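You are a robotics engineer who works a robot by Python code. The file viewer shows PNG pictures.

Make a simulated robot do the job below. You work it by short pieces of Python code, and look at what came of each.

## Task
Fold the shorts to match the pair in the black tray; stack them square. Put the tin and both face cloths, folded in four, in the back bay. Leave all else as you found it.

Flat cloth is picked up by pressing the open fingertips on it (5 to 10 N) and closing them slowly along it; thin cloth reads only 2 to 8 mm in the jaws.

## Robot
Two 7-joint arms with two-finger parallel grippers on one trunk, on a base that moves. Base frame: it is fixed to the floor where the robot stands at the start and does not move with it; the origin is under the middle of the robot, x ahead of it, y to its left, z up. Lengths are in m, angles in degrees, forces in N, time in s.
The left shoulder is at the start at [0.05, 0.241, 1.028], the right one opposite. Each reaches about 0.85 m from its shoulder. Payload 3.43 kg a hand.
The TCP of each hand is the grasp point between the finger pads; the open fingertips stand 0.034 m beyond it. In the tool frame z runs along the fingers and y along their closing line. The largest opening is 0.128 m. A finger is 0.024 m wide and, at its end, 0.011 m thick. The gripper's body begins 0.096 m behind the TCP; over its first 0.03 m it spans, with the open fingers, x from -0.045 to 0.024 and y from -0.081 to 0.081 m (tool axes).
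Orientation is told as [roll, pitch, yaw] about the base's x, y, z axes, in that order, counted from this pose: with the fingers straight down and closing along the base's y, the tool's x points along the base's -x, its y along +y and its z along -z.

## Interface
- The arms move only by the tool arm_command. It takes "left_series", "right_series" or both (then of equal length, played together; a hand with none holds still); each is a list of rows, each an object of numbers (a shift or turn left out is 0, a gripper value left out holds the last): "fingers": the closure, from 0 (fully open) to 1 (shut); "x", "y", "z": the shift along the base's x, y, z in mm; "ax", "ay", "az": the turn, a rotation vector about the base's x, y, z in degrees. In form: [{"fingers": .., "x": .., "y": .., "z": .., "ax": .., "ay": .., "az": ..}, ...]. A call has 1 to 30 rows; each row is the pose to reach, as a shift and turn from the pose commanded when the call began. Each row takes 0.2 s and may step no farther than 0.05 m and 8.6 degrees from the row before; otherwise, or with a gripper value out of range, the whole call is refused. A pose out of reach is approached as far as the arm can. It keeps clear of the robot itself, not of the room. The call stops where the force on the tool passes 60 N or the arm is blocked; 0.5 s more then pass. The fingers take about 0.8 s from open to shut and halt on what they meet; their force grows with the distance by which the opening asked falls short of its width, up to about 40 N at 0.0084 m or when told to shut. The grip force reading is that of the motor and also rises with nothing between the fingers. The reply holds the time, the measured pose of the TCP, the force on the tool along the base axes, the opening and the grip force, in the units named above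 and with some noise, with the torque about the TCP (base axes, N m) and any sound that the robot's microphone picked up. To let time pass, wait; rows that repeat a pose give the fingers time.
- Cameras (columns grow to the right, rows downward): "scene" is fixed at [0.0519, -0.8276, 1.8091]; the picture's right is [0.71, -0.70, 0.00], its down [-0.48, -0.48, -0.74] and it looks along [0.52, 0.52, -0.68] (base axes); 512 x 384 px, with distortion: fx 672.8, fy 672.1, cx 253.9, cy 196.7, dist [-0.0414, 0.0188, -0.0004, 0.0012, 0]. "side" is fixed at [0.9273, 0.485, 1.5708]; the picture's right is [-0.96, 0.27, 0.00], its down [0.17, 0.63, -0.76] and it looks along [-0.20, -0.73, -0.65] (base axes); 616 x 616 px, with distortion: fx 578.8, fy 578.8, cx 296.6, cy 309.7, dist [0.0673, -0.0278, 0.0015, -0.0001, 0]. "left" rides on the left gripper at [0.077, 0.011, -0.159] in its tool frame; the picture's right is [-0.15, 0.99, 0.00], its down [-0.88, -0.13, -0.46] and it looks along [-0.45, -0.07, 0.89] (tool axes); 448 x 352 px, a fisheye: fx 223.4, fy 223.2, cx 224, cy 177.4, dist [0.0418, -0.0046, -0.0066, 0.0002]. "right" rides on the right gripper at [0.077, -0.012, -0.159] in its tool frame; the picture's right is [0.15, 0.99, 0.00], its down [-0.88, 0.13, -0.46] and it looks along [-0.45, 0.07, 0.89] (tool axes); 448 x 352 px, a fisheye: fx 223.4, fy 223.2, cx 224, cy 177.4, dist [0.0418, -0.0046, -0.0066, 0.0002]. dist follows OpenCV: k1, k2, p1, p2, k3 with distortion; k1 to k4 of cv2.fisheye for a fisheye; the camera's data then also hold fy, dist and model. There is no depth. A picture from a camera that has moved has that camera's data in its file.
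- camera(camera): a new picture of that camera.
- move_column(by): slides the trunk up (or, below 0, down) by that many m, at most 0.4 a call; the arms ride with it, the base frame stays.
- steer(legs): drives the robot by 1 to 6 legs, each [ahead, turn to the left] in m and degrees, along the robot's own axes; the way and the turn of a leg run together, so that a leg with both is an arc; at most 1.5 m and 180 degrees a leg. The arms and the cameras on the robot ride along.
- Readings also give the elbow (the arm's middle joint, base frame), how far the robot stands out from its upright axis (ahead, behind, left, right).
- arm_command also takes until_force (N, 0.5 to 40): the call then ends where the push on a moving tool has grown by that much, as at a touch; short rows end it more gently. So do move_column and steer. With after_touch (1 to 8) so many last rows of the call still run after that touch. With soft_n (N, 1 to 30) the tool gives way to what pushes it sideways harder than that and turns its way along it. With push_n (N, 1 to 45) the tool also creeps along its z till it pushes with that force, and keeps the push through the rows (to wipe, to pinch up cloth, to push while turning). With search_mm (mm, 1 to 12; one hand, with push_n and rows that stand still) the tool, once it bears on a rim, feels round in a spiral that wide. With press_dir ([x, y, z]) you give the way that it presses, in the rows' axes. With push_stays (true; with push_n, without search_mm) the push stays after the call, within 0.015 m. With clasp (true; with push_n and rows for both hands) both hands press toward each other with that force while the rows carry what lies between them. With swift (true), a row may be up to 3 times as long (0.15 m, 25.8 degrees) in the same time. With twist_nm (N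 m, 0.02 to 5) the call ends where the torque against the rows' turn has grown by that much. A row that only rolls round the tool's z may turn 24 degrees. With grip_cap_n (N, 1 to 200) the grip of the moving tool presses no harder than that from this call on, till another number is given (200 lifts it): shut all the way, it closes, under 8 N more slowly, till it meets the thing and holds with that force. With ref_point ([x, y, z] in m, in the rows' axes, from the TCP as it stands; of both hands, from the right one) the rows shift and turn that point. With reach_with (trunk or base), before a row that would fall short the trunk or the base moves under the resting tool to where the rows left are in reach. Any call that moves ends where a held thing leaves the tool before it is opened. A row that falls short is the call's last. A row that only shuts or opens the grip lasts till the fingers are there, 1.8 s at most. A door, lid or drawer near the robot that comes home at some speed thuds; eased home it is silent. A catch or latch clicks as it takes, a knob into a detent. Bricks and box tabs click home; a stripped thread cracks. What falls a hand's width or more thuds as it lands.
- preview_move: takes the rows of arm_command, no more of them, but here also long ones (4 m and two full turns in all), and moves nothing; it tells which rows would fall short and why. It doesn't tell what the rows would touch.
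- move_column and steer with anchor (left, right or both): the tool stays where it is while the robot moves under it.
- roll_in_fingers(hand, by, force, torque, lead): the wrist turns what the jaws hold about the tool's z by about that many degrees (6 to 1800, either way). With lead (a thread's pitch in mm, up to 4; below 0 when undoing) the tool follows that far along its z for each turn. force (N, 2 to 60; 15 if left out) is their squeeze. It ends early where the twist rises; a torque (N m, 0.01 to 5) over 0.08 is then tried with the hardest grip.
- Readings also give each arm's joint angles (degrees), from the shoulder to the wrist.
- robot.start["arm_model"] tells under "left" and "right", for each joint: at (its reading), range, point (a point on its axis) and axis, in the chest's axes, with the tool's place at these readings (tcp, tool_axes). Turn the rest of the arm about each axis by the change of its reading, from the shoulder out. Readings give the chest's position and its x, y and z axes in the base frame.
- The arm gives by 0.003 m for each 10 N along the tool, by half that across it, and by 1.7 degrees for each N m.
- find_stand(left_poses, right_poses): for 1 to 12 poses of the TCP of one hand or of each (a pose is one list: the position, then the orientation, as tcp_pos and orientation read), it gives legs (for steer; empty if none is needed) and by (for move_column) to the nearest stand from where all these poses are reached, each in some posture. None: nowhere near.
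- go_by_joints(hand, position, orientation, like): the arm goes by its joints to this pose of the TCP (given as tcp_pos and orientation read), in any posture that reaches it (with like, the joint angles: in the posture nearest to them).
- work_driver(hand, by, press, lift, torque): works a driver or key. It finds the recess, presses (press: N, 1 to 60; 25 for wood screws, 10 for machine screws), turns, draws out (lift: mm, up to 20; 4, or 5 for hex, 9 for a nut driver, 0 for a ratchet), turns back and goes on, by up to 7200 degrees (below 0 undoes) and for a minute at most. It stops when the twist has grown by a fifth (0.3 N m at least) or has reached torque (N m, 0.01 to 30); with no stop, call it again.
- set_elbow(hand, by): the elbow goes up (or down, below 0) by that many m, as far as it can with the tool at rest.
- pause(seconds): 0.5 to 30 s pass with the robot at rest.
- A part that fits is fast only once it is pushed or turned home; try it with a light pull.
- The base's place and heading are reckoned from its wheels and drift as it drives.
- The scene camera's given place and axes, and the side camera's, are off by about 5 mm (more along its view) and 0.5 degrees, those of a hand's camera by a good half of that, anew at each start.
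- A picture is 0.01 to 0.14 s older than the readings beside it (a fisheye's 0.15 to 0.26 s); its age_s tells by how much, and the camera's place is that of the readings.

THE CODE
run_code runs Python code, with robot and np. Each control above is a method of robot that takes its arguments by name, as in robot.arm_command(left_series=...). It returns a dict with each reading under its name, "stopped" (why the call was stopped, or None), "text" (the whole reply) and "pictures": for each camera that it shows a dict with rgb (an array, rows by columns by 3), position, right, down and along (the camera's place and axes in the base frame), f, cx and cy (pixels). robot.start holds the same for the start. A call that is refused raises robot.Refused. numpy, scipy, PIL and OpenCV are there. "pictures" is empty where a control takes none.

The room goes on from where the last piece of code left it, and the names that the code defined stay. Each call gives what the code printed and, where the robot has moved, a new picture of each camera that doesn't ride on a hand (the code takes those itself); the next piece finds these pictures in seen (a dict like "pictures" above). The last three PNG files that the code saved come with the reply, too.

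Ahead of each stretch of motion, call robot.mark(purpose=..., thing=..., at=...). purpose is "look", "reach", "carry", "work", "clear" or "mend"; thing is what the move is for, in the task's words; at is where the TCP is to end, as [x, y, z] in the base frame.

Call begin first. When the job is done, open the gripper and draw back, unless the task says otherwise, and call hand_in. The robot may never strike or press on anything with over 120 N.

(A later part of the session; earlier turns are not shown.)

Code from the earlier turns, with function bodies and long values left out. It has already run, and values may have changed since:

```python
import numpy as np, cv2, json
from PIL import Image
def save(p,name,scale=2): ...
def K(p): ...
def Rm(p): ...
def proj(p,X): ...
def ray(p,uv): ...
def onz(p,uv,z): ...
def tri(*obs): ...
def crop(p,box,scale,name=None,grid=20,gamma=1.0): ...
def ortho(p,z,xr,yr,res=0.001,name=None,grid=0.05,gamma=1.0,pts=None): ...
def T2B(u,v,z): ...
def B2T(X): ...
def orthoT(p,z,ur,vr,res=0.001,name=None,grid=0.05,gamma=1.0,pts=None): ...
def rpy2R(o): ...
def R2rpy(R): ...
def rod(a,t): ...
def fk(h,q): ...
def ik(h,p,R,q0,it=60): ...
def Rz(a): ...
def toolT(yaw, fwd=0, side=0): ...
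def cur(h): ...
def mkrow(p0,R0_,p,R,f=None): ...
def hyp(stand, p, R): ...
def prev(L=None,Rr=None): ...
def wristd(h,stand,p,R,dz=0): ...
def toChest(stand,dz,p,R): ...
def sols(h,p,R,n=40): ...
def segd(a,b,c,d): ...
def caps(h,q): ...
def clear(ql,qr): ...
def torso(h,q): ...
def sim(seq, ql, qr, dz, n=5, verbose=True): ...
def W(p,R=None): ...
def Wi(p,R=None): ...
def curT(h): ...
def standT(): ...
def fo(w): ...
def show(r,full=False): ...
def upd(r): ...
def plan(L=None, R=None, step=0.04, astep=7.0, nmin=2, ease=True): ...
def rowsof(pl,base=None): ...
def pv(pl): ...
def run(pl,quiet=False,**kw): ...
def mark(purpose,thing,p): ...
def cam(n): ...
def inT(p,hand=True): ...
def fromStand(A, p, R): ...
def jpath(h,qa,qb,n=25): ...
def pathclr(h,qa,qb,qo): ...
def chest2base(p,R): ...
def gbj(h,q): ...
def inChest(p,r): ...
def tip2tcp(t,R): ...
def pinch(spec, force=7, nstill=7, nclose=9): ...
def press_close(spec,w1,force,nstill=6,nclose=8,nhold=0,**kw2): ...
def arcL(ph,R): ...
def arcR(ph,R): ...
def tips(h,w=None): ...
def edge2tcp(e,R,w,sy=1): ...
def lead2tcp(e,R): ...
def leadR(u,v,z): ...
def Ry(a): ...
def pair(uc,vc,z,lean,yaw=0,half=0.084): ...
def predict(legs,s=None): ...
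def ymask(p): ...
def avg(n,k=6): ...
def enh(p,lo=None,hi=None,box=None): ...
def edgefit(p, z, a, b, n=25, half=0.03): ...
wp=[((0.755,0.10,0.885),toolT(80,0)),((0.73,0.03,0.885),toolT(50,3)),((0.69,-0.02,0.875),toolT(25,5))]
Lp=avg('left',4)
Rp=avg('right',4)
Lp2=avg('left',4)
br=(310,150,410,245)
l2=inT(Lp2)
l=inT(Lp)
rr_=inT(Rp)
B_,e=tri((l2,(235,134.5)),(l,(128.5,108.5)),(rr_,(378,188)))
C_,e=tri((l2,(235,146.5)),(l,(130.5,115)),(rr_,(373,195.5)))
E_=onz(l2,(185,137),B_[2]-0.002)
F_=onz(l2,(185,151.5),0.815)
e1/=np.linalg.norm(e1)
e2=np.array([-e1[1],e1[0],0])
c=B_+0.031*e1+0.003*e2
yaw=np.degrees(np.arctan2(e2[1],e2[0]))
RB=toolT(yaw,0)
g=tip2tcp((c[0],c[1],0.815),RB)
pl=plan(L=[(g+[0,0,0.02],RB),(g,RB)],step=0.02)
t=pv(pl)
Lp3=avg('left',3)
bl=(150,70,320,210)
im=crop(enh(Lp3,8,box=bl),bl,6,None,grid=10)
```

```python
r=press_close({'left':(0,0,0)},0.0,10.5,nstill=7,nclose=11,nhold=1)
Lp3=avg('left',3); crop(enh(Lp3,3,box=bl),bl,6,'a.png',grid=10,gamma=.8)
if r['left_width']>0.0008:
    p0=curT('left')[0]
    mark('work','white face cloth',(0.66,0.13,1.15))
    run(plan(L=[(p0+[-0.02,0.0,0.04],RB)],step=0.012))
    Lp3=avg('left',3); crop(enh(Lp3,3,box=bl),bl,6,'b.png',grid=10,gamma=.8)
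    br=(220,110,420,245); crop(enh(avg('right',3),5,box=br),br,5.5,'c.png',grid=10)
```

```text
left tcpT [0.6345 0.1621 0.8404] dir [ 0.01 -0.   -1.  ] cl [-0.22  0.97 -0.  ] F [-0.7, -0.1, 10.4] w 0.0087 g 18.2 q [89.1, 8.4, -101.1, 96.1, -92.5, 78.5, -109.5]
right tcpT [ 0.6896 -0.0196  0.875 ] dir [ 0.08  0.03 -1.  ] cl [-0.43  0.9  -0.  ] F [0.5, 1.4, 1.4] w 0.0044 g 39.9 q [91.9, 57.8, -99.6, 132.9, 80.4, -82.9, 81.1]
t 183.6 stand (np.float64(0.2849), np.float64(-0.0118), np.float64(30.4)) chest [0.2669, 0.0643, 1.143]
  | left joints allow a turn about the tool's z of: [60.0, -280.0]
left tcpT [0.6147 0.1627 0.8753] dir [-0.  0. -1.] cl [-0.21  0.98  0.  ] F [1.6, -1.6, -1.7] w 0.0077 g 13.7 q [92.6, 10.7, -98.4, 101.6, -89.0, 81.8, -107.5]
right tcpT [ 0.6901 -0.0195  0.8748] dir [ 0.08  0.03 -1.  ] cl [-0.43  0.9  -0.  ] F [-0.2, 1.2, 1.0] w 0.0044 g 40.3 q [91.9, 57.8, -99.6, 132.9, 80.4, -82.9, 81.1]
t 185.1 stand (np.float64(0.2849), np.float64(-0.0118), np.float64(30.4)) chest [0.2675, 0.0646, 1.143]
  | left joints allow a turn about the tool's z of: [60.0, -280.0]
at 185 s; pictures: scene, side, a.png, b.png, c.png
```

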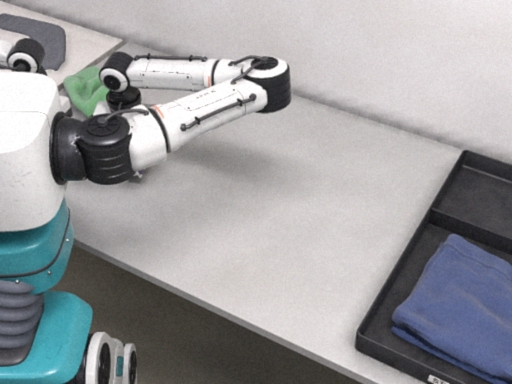

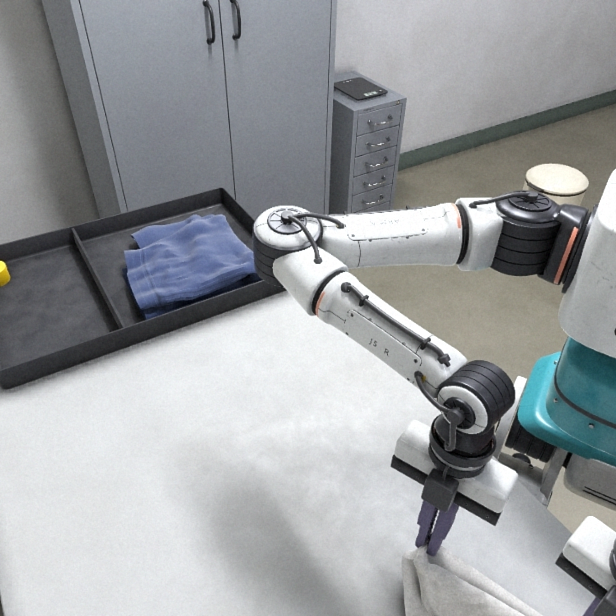

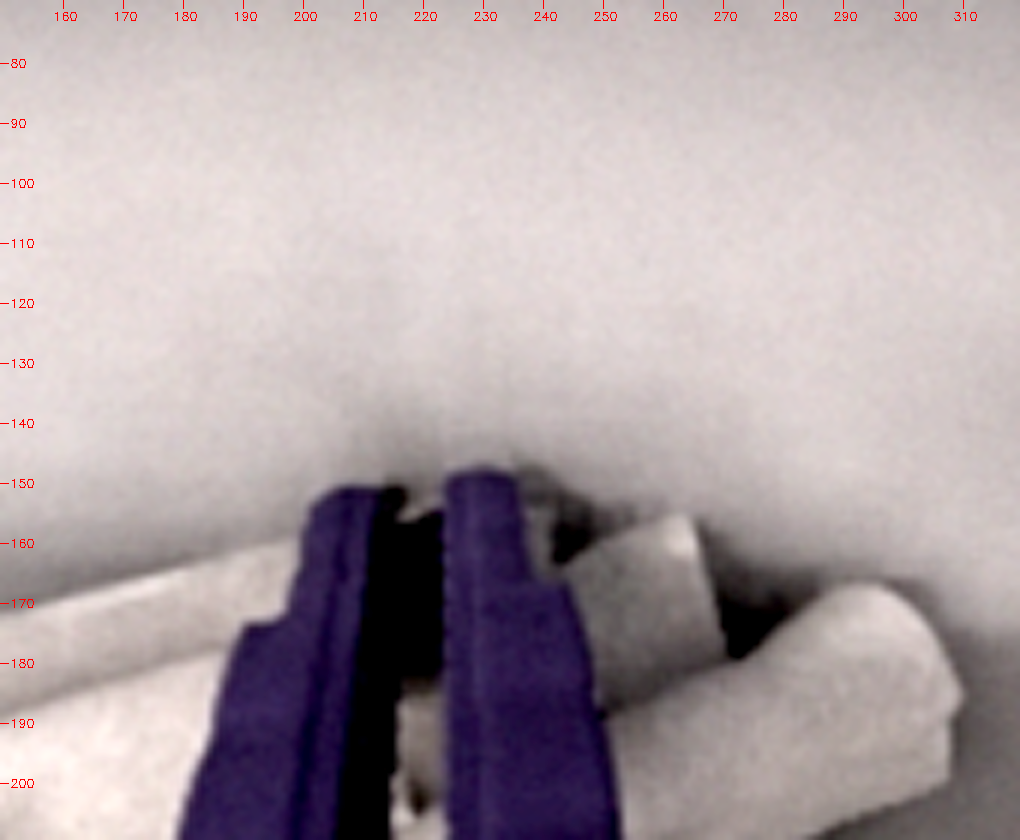

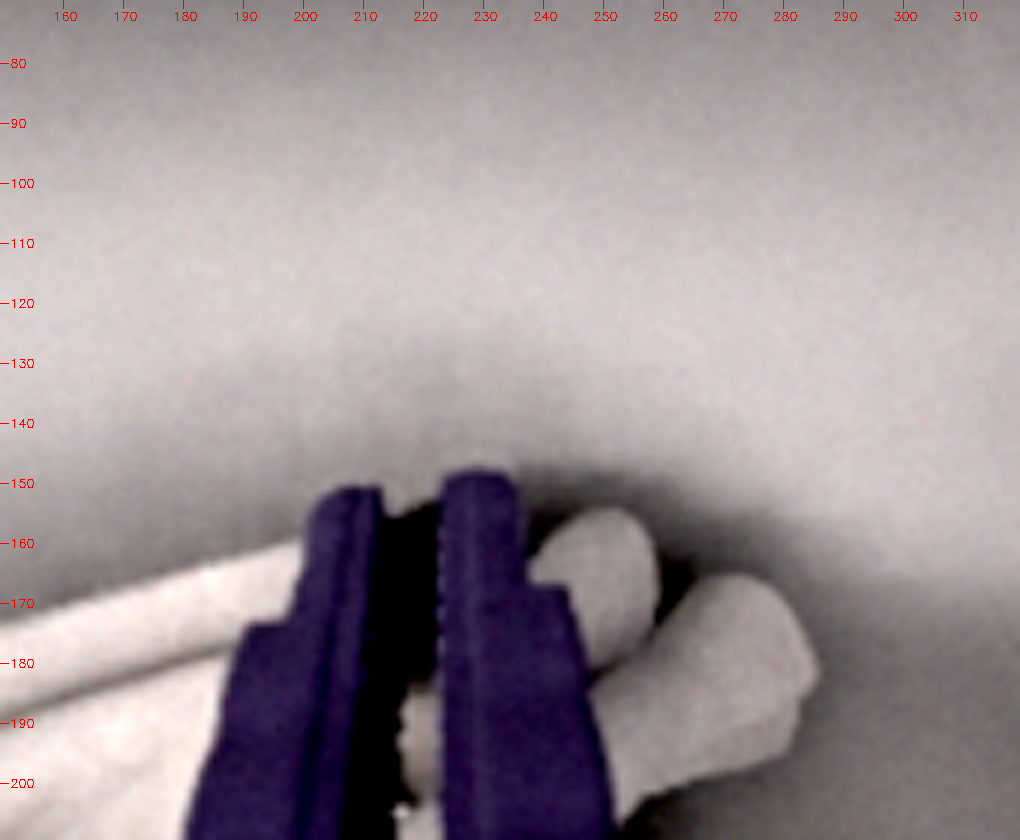

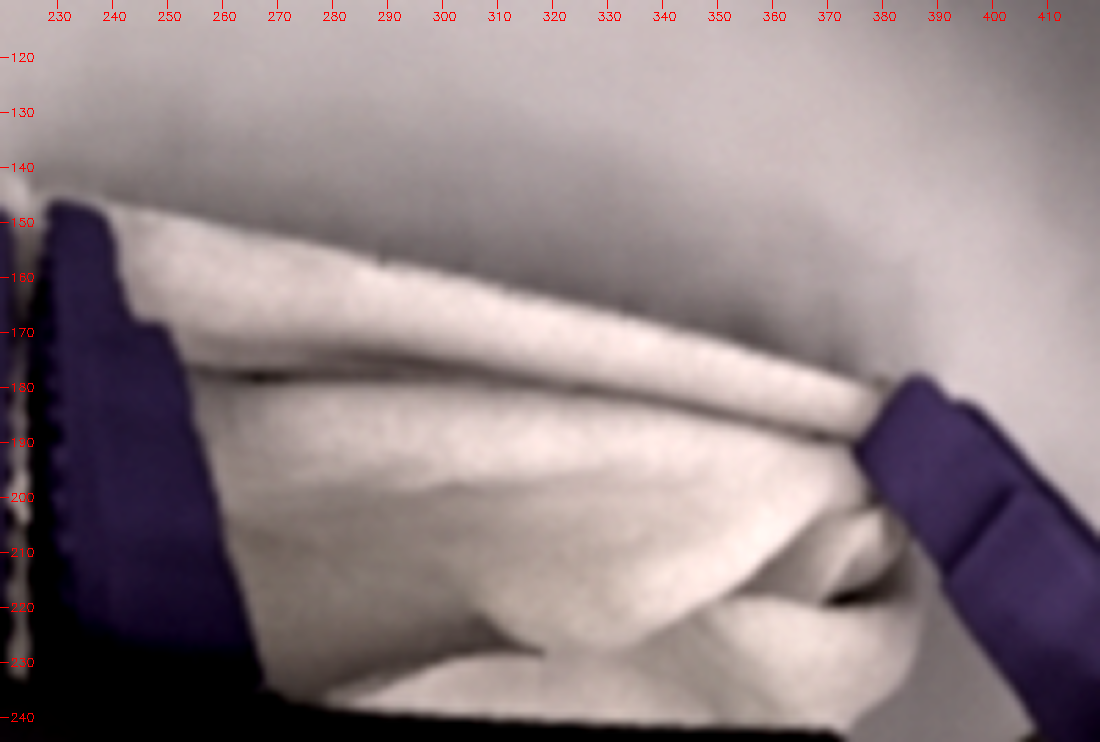

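```python
def duo(c,yaw,span,fwd=0,roll=7,dyl=0,dyr=0):
    # c: middle between the two fingertips; edge runs along the heading's left
    M=Rz(yaw); out=[]
    for s,dy in ((1,dyl),(-1,dyr)):
        R_=toolT(yaw+dy,fwd,-s*roll); out.append((tip2tcp(np.asarray(c,float)+M@np.array([0,s*span/2,0]),R_),R_))
    return tuple(out)
w=[duo((0.655,0.085,0.92),24,0.197,0,3,-6,0),duo((0.665,0.14,1.02),28,0.197,0,6),duo((0.675,0.19,1.115),30,0.197,0,7)]
pl=plan(L=[x[0] for x in w],R=[x[1] for x in w],step=0.03); t=pv(pl); print(len(pl['left']),t)
assert t.startswith('every')
r=run(pl)
Lp=avg('left',3); Rp=avg('right',3); save(Lp,'l.png'); save(Rp,'r.png')
```

```text
13 every row is in reach
left tcpT [0.6239 0.2787 1.1489] dir [ 0.05 -0.11 -0.99] cl [-0.5   0.86 -0.12] F [1.2, 0.2, -0.9] w 0.0069 g 10.5 q [115.4, 24.8, -81.6, 84.4, -64.1, 104.0, -114.1]
right tcpT [0.7254 0.1006 1.1486] dir [-0.05  0.11 -0.99] cl [-0.5   0.86  0.12] F [-0.2, 0.2, -0.1] w 0.0044 g 39.8 q [116.5, 32.9, -82.7, 89.4, 116.3, -104.6, 63.7]
t 188.2 stand (np.float64(0.2849), np.float64(-0.0118), np.float64(30.4)) chest [0.2675, 0.0646, 1.1451]
  | left joints allow a turn about the tool's z of: [60.0, -320.0]
  | right joints allow a turn about the tool's z of: [140.0, -240.0]
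at 189 s; pictures: scene, side, l.png, r.png
```

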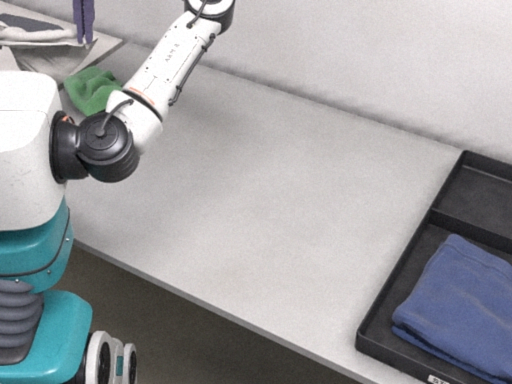

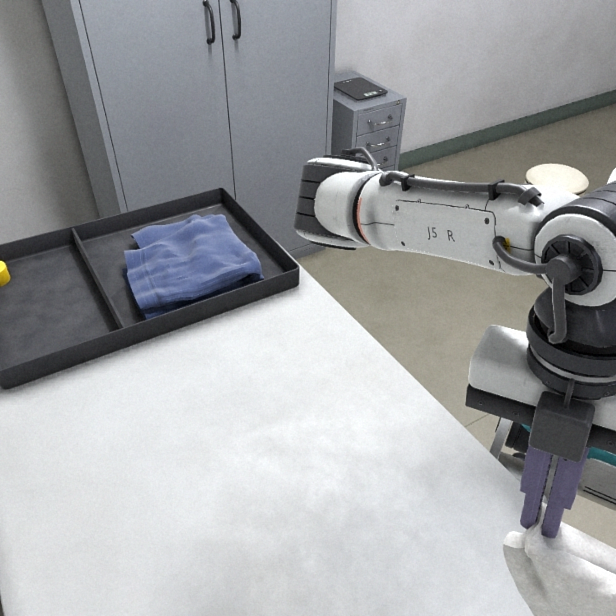

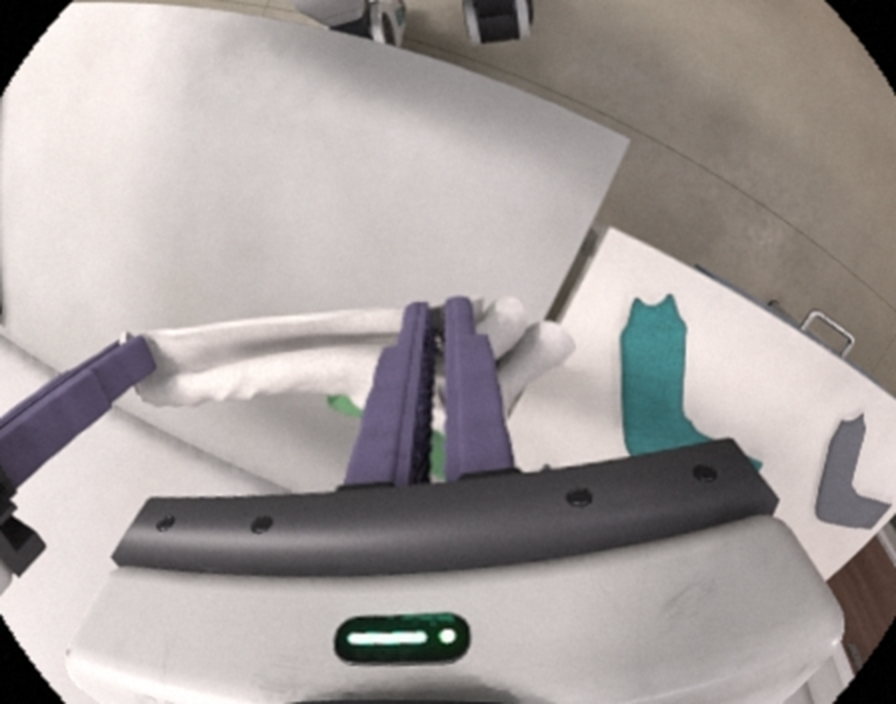

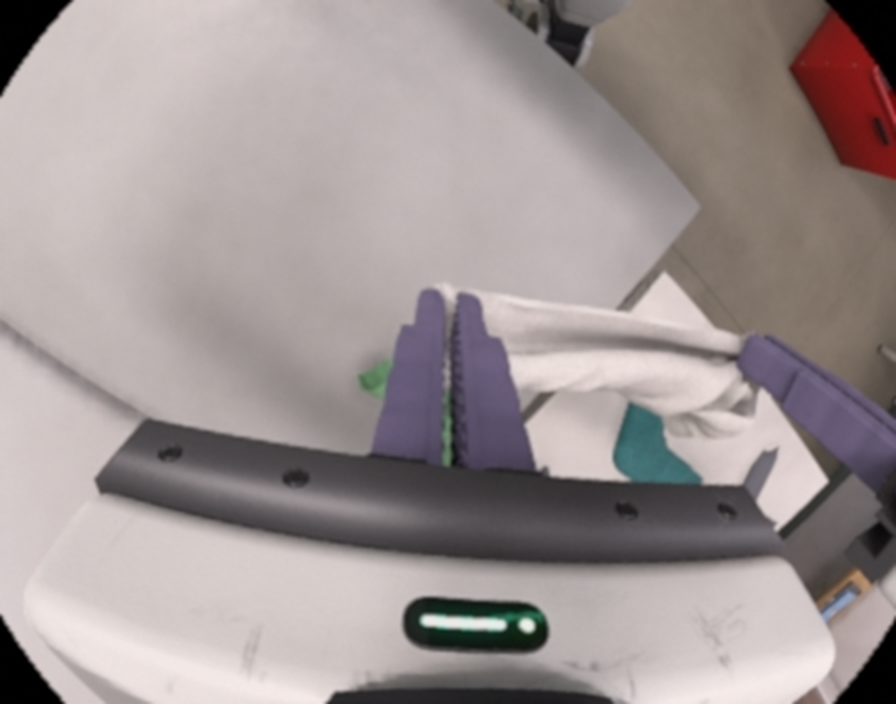

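```python
legs=[[-0.02,-42]]; predict(legs)
mark('carry','white face cloth',(0.72,-0.2,1.15))
r=upd(robot.steer(legs=legs)); show(r)
Lp=avg('left',3); Rp=avg('right',3); D3=avg('side',4); S3=avg('scene',4)
c=(curT('left')[0]+curT('right')[0])/2-[0,0,0.13]
def around(p,c,hw,hh,sc,name,lo=3,gamma=1.0):
    uv=proj(p,c)[0]; H,Wd=p['rgb'].shape[:2]; b=(int(max(0,uv[0]-hw)),int(max(0,uv[1]-hh)),int(min(Wd,uv[0]+hw)),int(min(H,uv[1]+hh)))
    return crop(enh(p,lo,box=b),b,sc,name,grid=10 if sc>=5 else 20,gamma=gamma)
around(inT(D3,False),c,140,130,4,'a.png',gamma=2.0); around(inT(S3,False),c,110,100,5,'b.png'); save(Lp,'l.png')
```

```text
-> 0.266 -0.015 -11.6
left tcpT [ 0.7115 -0.0285  1.1487] dir [-0.03 -0.12 -0.99] cl [ 0.21  0.97 -0.12] F [1.2, -1.1, -0.6] w 0.0063 g 8.7 q [115.3, 24.8, -81.5, 84.4, -64.2, 104.0, -114.0]
right tcpT [ 0.6675 -0.2293  1.1486] dir [ 0.03  0.12 -0.99] cl [0.21 0.97 0.12] F [-0.4, -0.2, 1.3] w 0.0043 g 39.8 q [116.4, 33.0, -82.6, 89.4, 116.2, -104.5, 63.7]
t 191.4 stand (np.float64(0.2618), np.float64(-0.0156), np.float64(-11.7)) chest [0.2492, 0.0564, 1.1451]
at 192 s; pictures: scene, side, a.png, b.png, l.png
```

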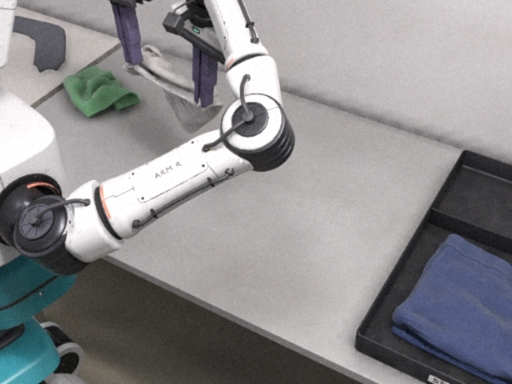

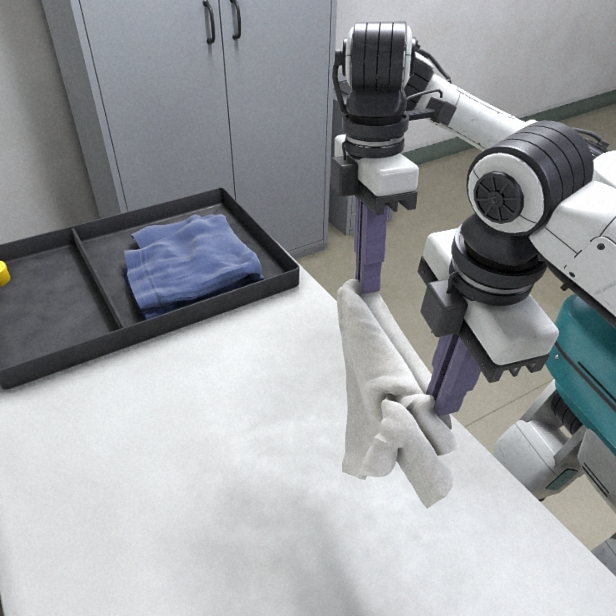

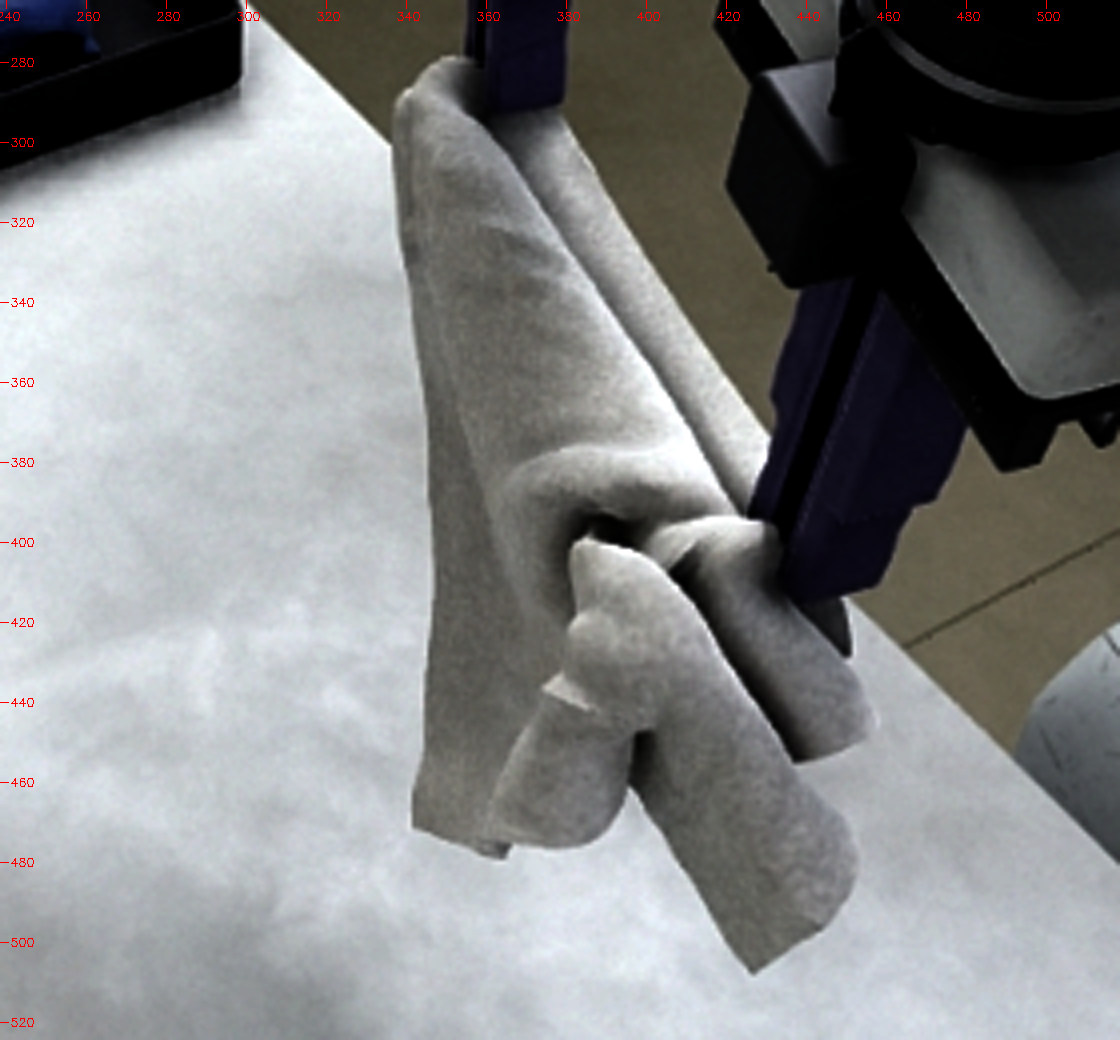

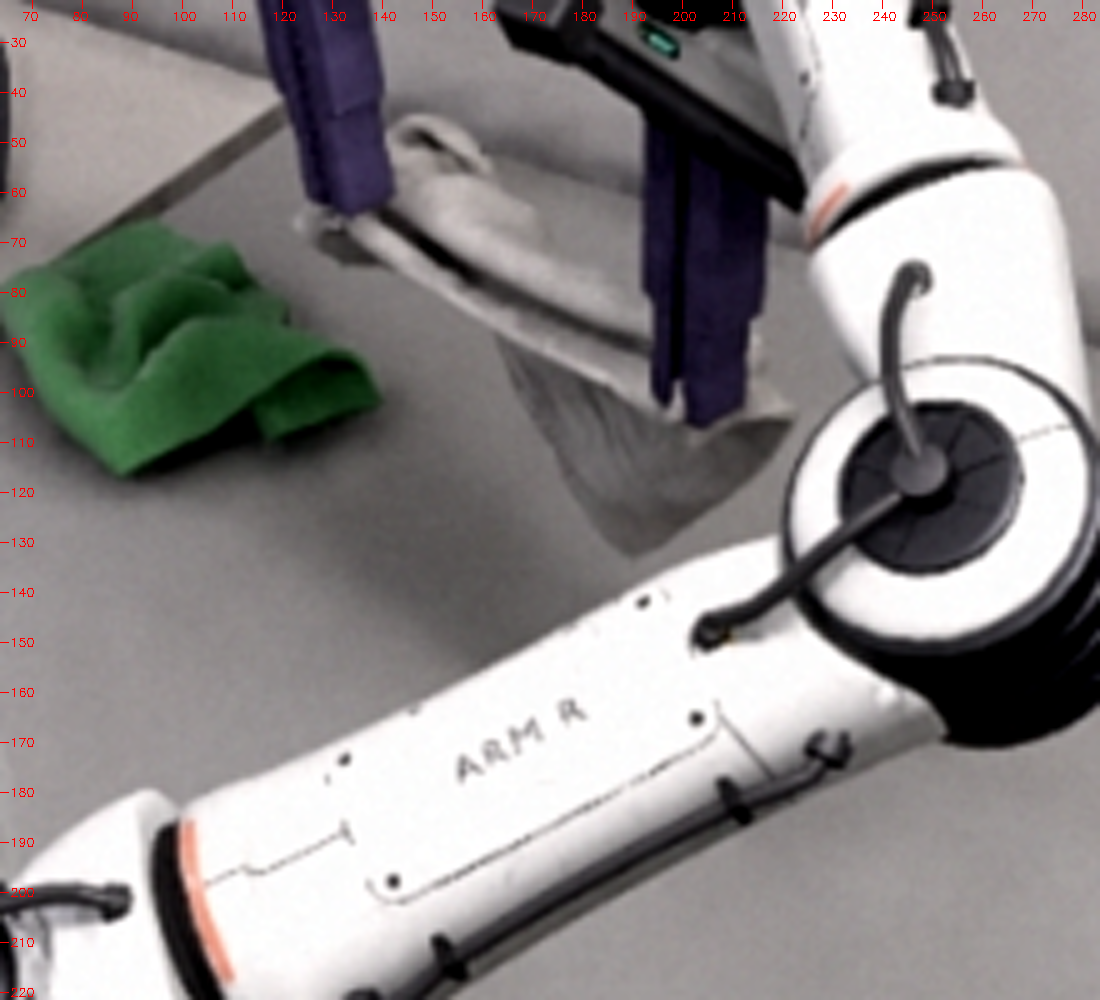

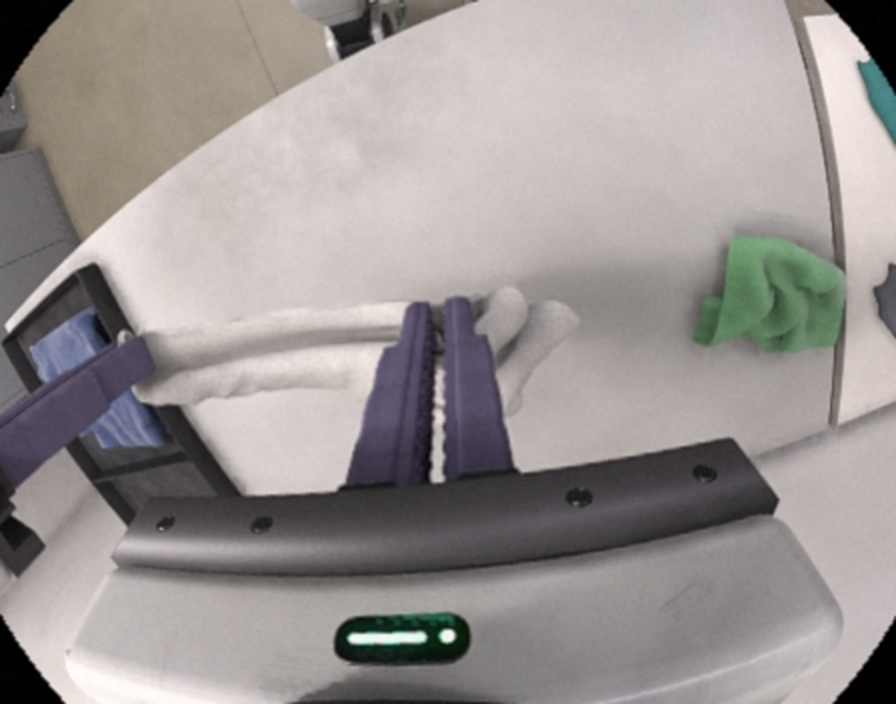

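```python
pl0,Rl0=curT('left'); pr0,Rr0=curT('right')
Rr1=toolT(-5,25,5); Rl1=toolT(-5,30,-25)
wR=[(pr0+[0.015,0.02,0.035],toolT(-8,12,7)),(tip2tcp((0.72,-0.19,1.205),Rr1),Rr1),(tip2tcp((0.72,-0.19,1.205),Rr1),Rr1)]
wL=[(pl0+[0.01,0.005,0.01],Rl0,fo(0.03)),(pl0+[-0.03,0.05,0.0],toolT(-8,12,-12),fo(0.05)),(tip2tcp((0.62,0.02,1.06),Rl1),Rl1,fo(0.06))]
pl=plan(L=wL,R=wR,step=0.03); t=pv(pl); print(len(pl['left']),t)
assert t.startswith('every')
mark('mend','white face cloth',wR[-1][0]); r=run(pl)
Lp=avg('left',3); Rp=avg('right',3); D3=avg('side',4); S3=avg('scene',4)
c=curT('right')[0]-[0,0,0.2]
around(inT(D3,False),c,110,140,4,'a.png',gamma=2.0); around(inT(S3,False),c,90,100,5,'b.png'); save(Lp,'l.png')
```

```text
9 left hand would fall short: row 9 (row 9: joint 4 at its end (1 is at the shoulder); short by 0.014 m and 2.0 degrees; the last pose is in reach with the trunk moved by -0.05 m; with reach_with the robot looks for a place from which the rows are in reach)
Traceback (most recent call last):
  File "code69", line 7, in <module>
    assert t.startswith('every')
           ~~~~~~~~~~~~^^^^^^^^^
AssertionError
at 192 s; pictures: scene, side
```

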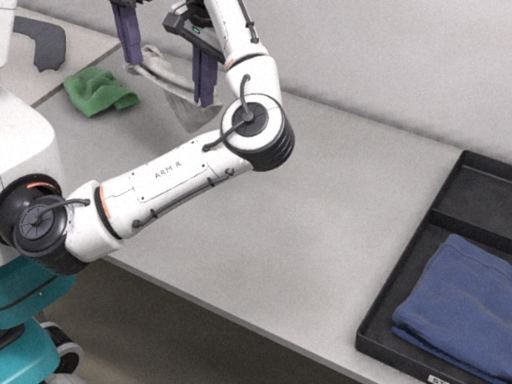

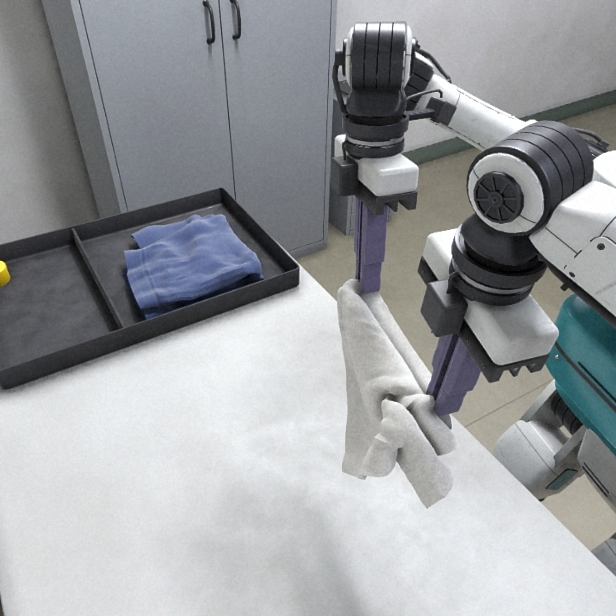

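```python
Rr1=toolT(-5,25,5); Rl1=toolT(-5,22,-22)
wR=[(pr0+[0.03,0.005,0.035],toolT(-8,12,7)),(tip2tcp((0.76,-0.22,1.19),Rr1),Rr1),(tip2tcp((0.78,-0.22,1.205),Rr1),Rr1)]
wL=[(pl0+[0.02,0.0,0.015],Rl0,fo(0.03)),(pl0+[0.0,0.025,-0.005],toolT(-8,10,-12),fo(0.05)),(tip2tcp((0.70,-0.02,1.05),Rl1),Rl1,fo(0.06))]
pl=plan(L=wL,R=wR,step=0.03); t=pv(pl); print(len(pl['left']),t)
assert t.startswith('every')
mark('mend','white face cloth',wR[-1][0]); r=run(pl)
Lp=avg('left',3); Rp=avg('right',3); D3=avg('side',4); S3=avg('scene',4)
c=curT('right')[0]-[0,0,0.2]
around(inT(D3,False),c,110,140,4,'a.png',gamma=2.0); around(inT(S3,False),c,90,100,5,'b.png'); save(Lp,'l.png')
```

```text
8 every row is in reach
left tcpT [ 0.6888 -0.0064  1.0793] dir [ 0.32 -0.4  -0.86] cl [ 0.22  0.91 -0.35] F [2.3, -1.9, -0.6] w 0.0611 g 0.0 q [109.8, 48.7, -82.5, 126.3, -86.0, 76.1, -96.2]
right tcpT [ 0.7651 -0.2214  1.2361] dir [ 0.43  0.05 -0.9 ] cl [0.05 1.   0.08] F [0.3, -0.1, 0.5] w 0.0043 g 39.8 q [122.8, 24.5, -81.4, 76.5, 99.3, -97.4, 48.0]
t 194.5 stand (np.float64(0.2617), np.float64(-0.0156), np.float64(-11.7)) chest [0.249, 0.0563, 1.1454]
  | left joints allow a turn about the tool's z of: [70.0, -270.0]
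  | right joints allow a turn about the tool's z of: [120.0, -220.0]
at 197 s; pictures: scene, side, a.png, b.png, l.png
```

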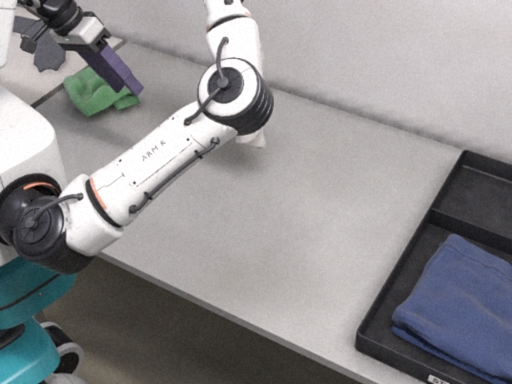

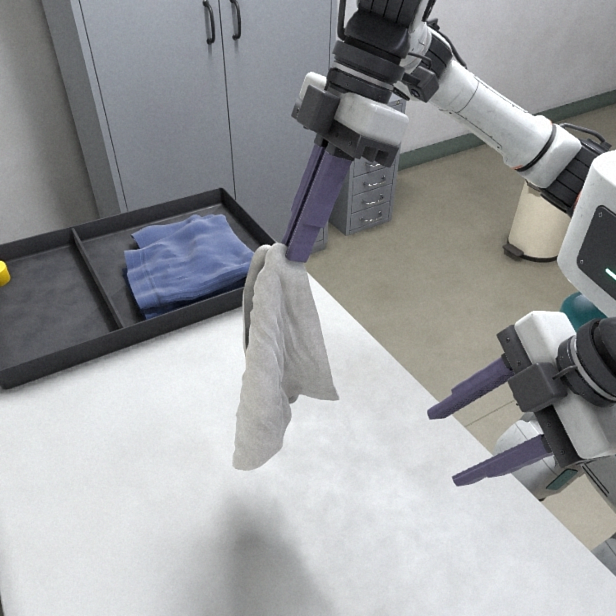

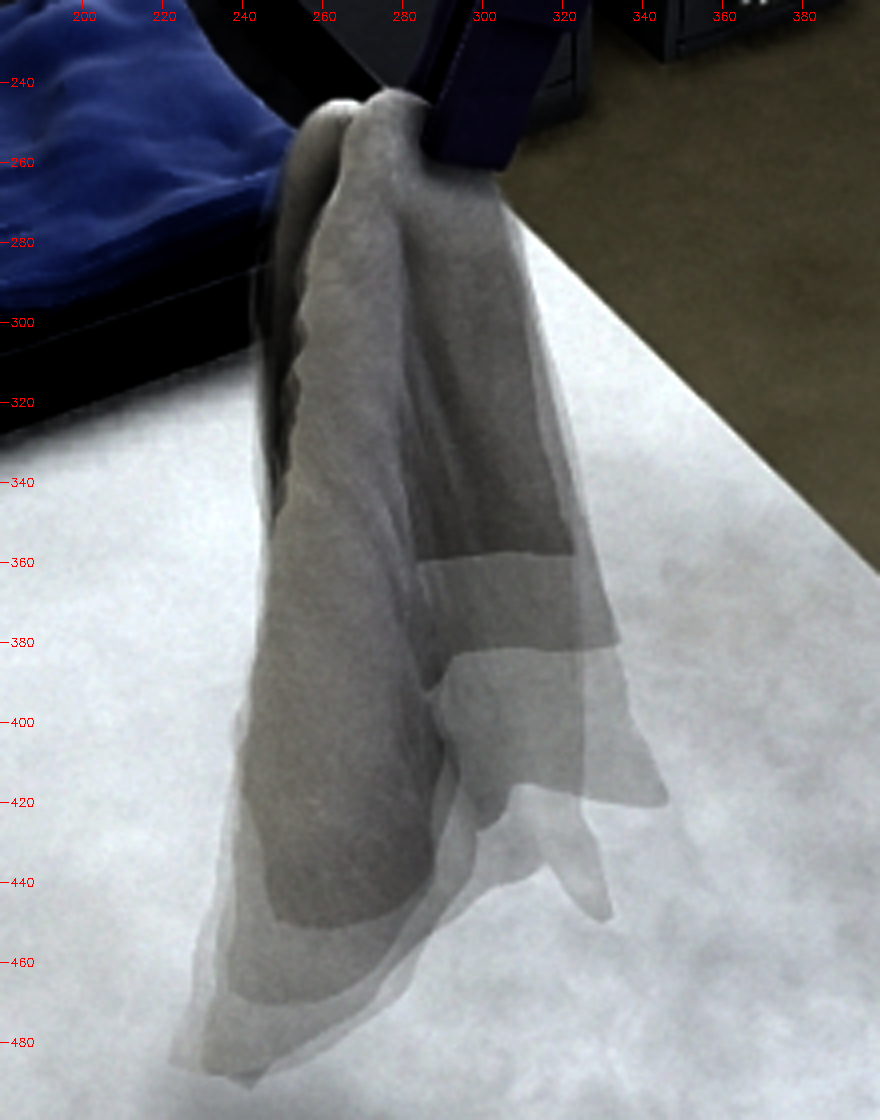

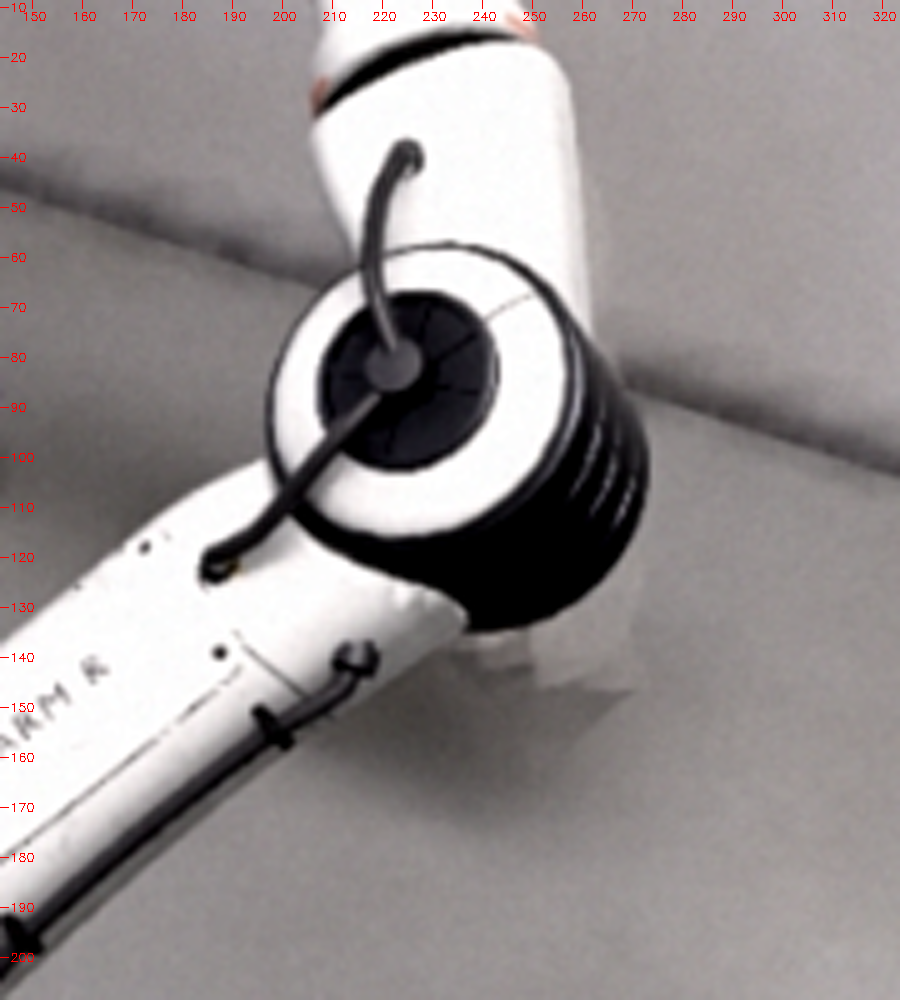

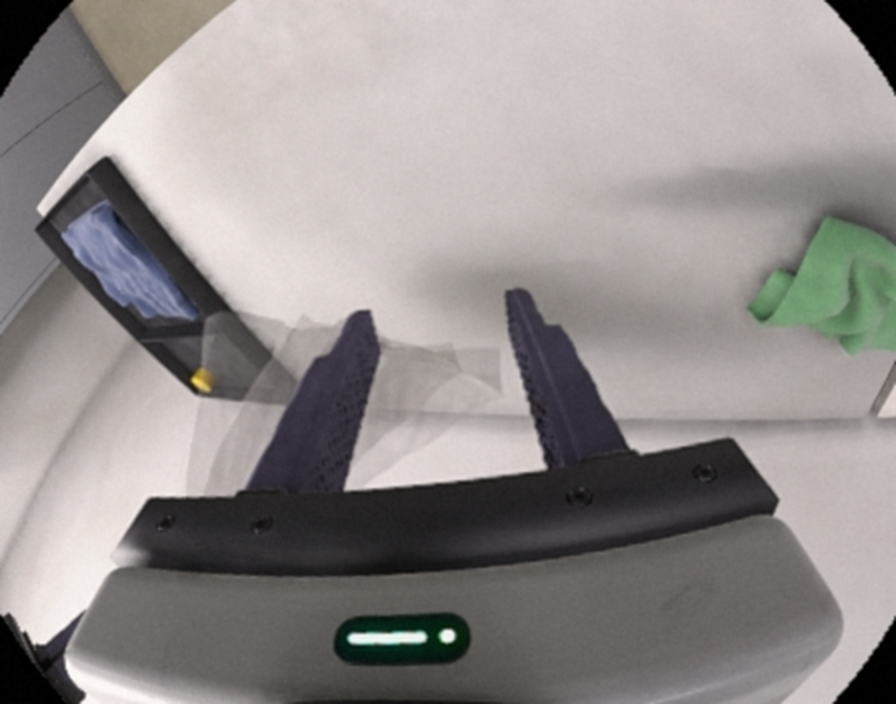

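```python
prev_=cam('side')['rgb'].astype(float)
for i in range(12):
    p=cam('side'); d=np.abs(cv2.GaussianBlur(p['rgb'].astype(float)-prev_,(0,0),2))[240:500,200:380].max(); prev_=p['rgb'].astype(float); print(round(d,1),end=' ')
    if d<10: break
Lp=cam('left'); Rp=cam('right'); D3=cam('side'); S3=cam('scene')
around(inT(D3,False),c,110,140,4,'a.png',gamma=2.0); save(Rp,'r.png'); save(Lp,'l.png')
```

```text
70.3 102.3 75.3 83.5 104.2 62.8 82.7 104.8 69.7 81.6 96.6 61.0
at 202 s; pictures: a.png, r.png, l.png
```

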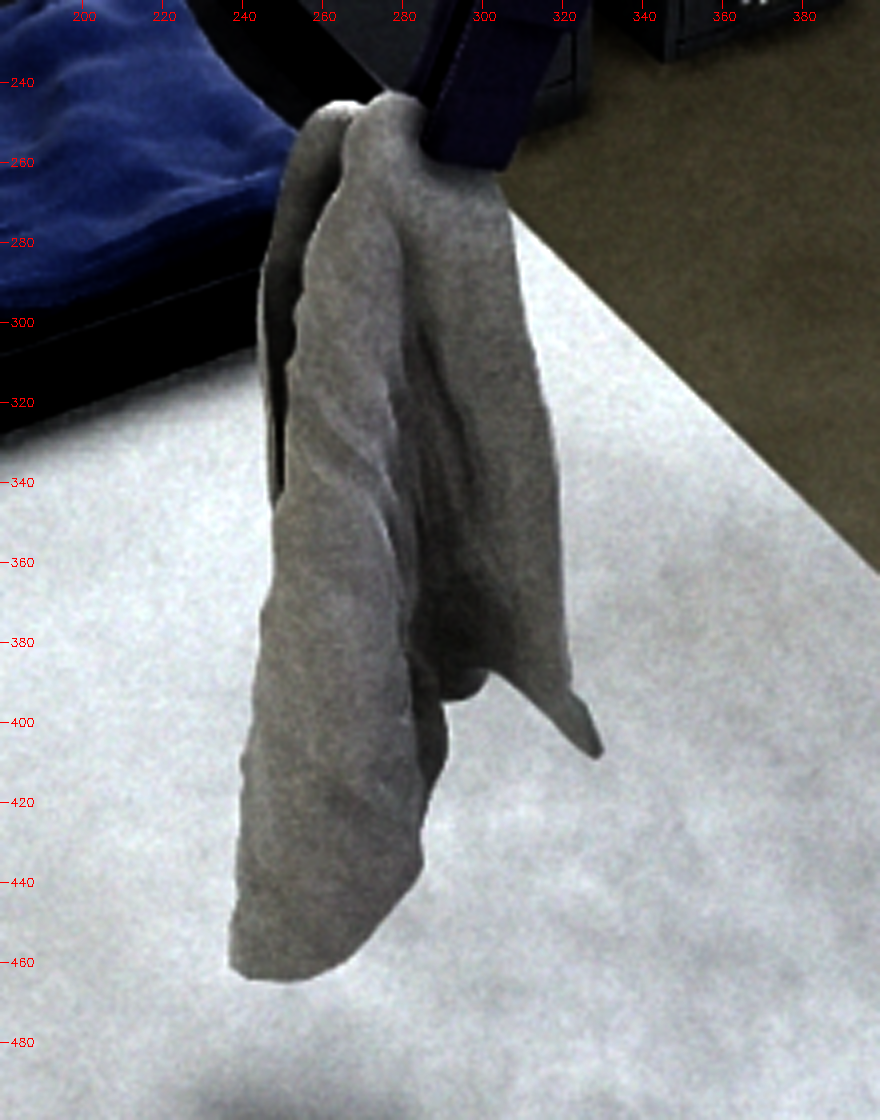

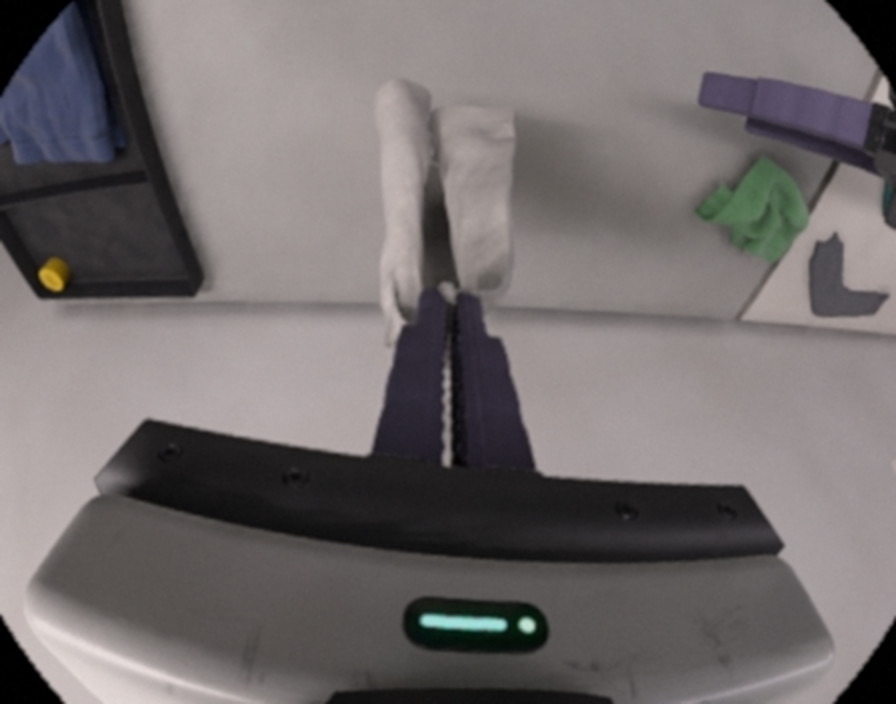

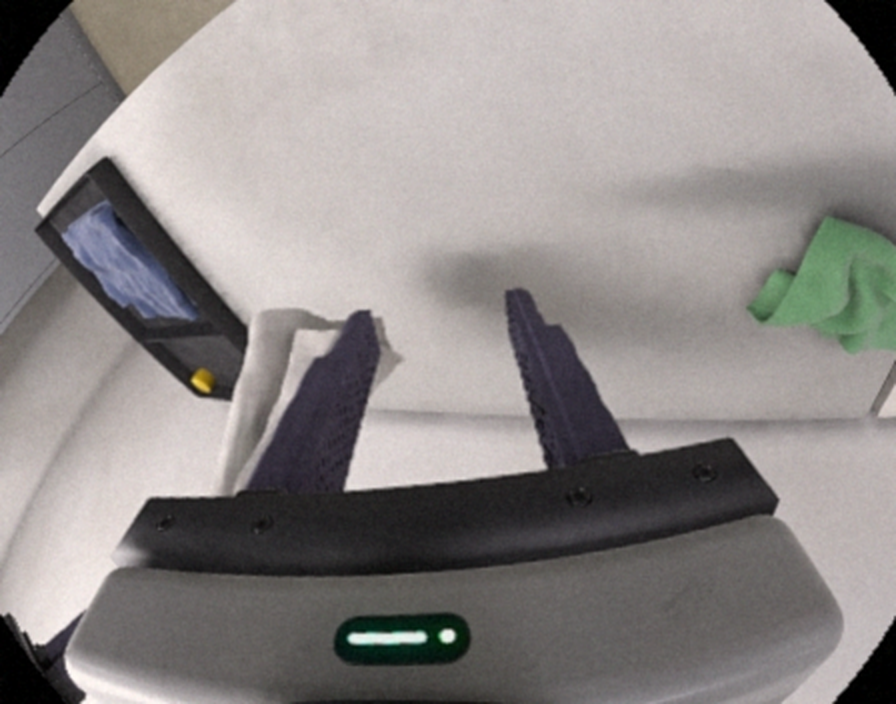

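```python
pr0,Rr0=curT('right')
Rl1=toolT(-22,52,-5)
wR=[(pr0+[0.0,0,-0.04],Rr0),(pr0+[0.0,0,-0.075],Rr0)]
wL=[(tip2tcp((0.685,-0.06,1.02),toolT(-12,36,-14)),toolT(-12,36,-14),fo(0.05)),(tip2tcp((0.665,-0.125,0.975),Rl1),Rl1,fo(0.04))]
pl=plan(L=wL,R=wR,step=0.025,astep=5); t=pv(pl); print(len(pl['left']),t)
assert t.startswith('every')
mark('reach','white face cloth',(0.73,-0.17,0.93)); r=run(pl)
def settle(box=(200,240,380,520),n=8):
    prev_=cam('side')['rgb'].astype(float)
    for i in range(n):
        p=cam('side'); d=np.abs(cv2.GaussianBlur(p['rgb'].astype(float)-prev_,(0,0),2))[box[1]:box[3],box[0]:box[2]].max(); prev_=p['rgb'].astype(float); print(round(d,1),end=' ')
        if d<12: break
    print()
settle()
Lp=cam('left'); Rp=cam('right'); D3=cam('side'); S3=cam('scene')
c=curT('right')[0]-[0,0,0.2]
around(inT(D3,False),c,110,140,4,'a.png',gamma=2.0); save(Rp,'r.png'); save(Lp,'l.png')
```

```text
9 every row is in reach
left tcpT [ 0.6414 -0.1126  0.9954] dir [ 0.69 -0.37 -0.62] cl [ 0.43  0.9  -0.05] F [1.8, -0.9, -1.3] w 0.04 g 0.0 q [107.5, 12.4, -102.5, 136.6, -133.4, 90.0, -62.9]
right tcpT [ 0.7655 -0.2222  1.1607] dir [ 0.43  0.05 -0.9 ] cl [0.05 1.   0.08] F [-0.7, -0.1, 2.3] w 0.0043 g 40.4 q [115.7, 29.8, -83.1, 89.1, 95.0, -90.8, 53.6]
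t 206.4 stand (np.float64(0.2617), np.float64(-0.0156), np.float64(-11.7)) chest [0.2491, 0.0561, 1.1451]
  | left joints allow a turn about the tool's z of: [150.0, -270.0]
  | right joints allow a turn about the tool's z of: [120.0, -220.0]
35.8 18.0 17.8 20.6 32.1 17.3 9.5
at 208 s; pictures: scene, side, a.png, r.png, l.png
```

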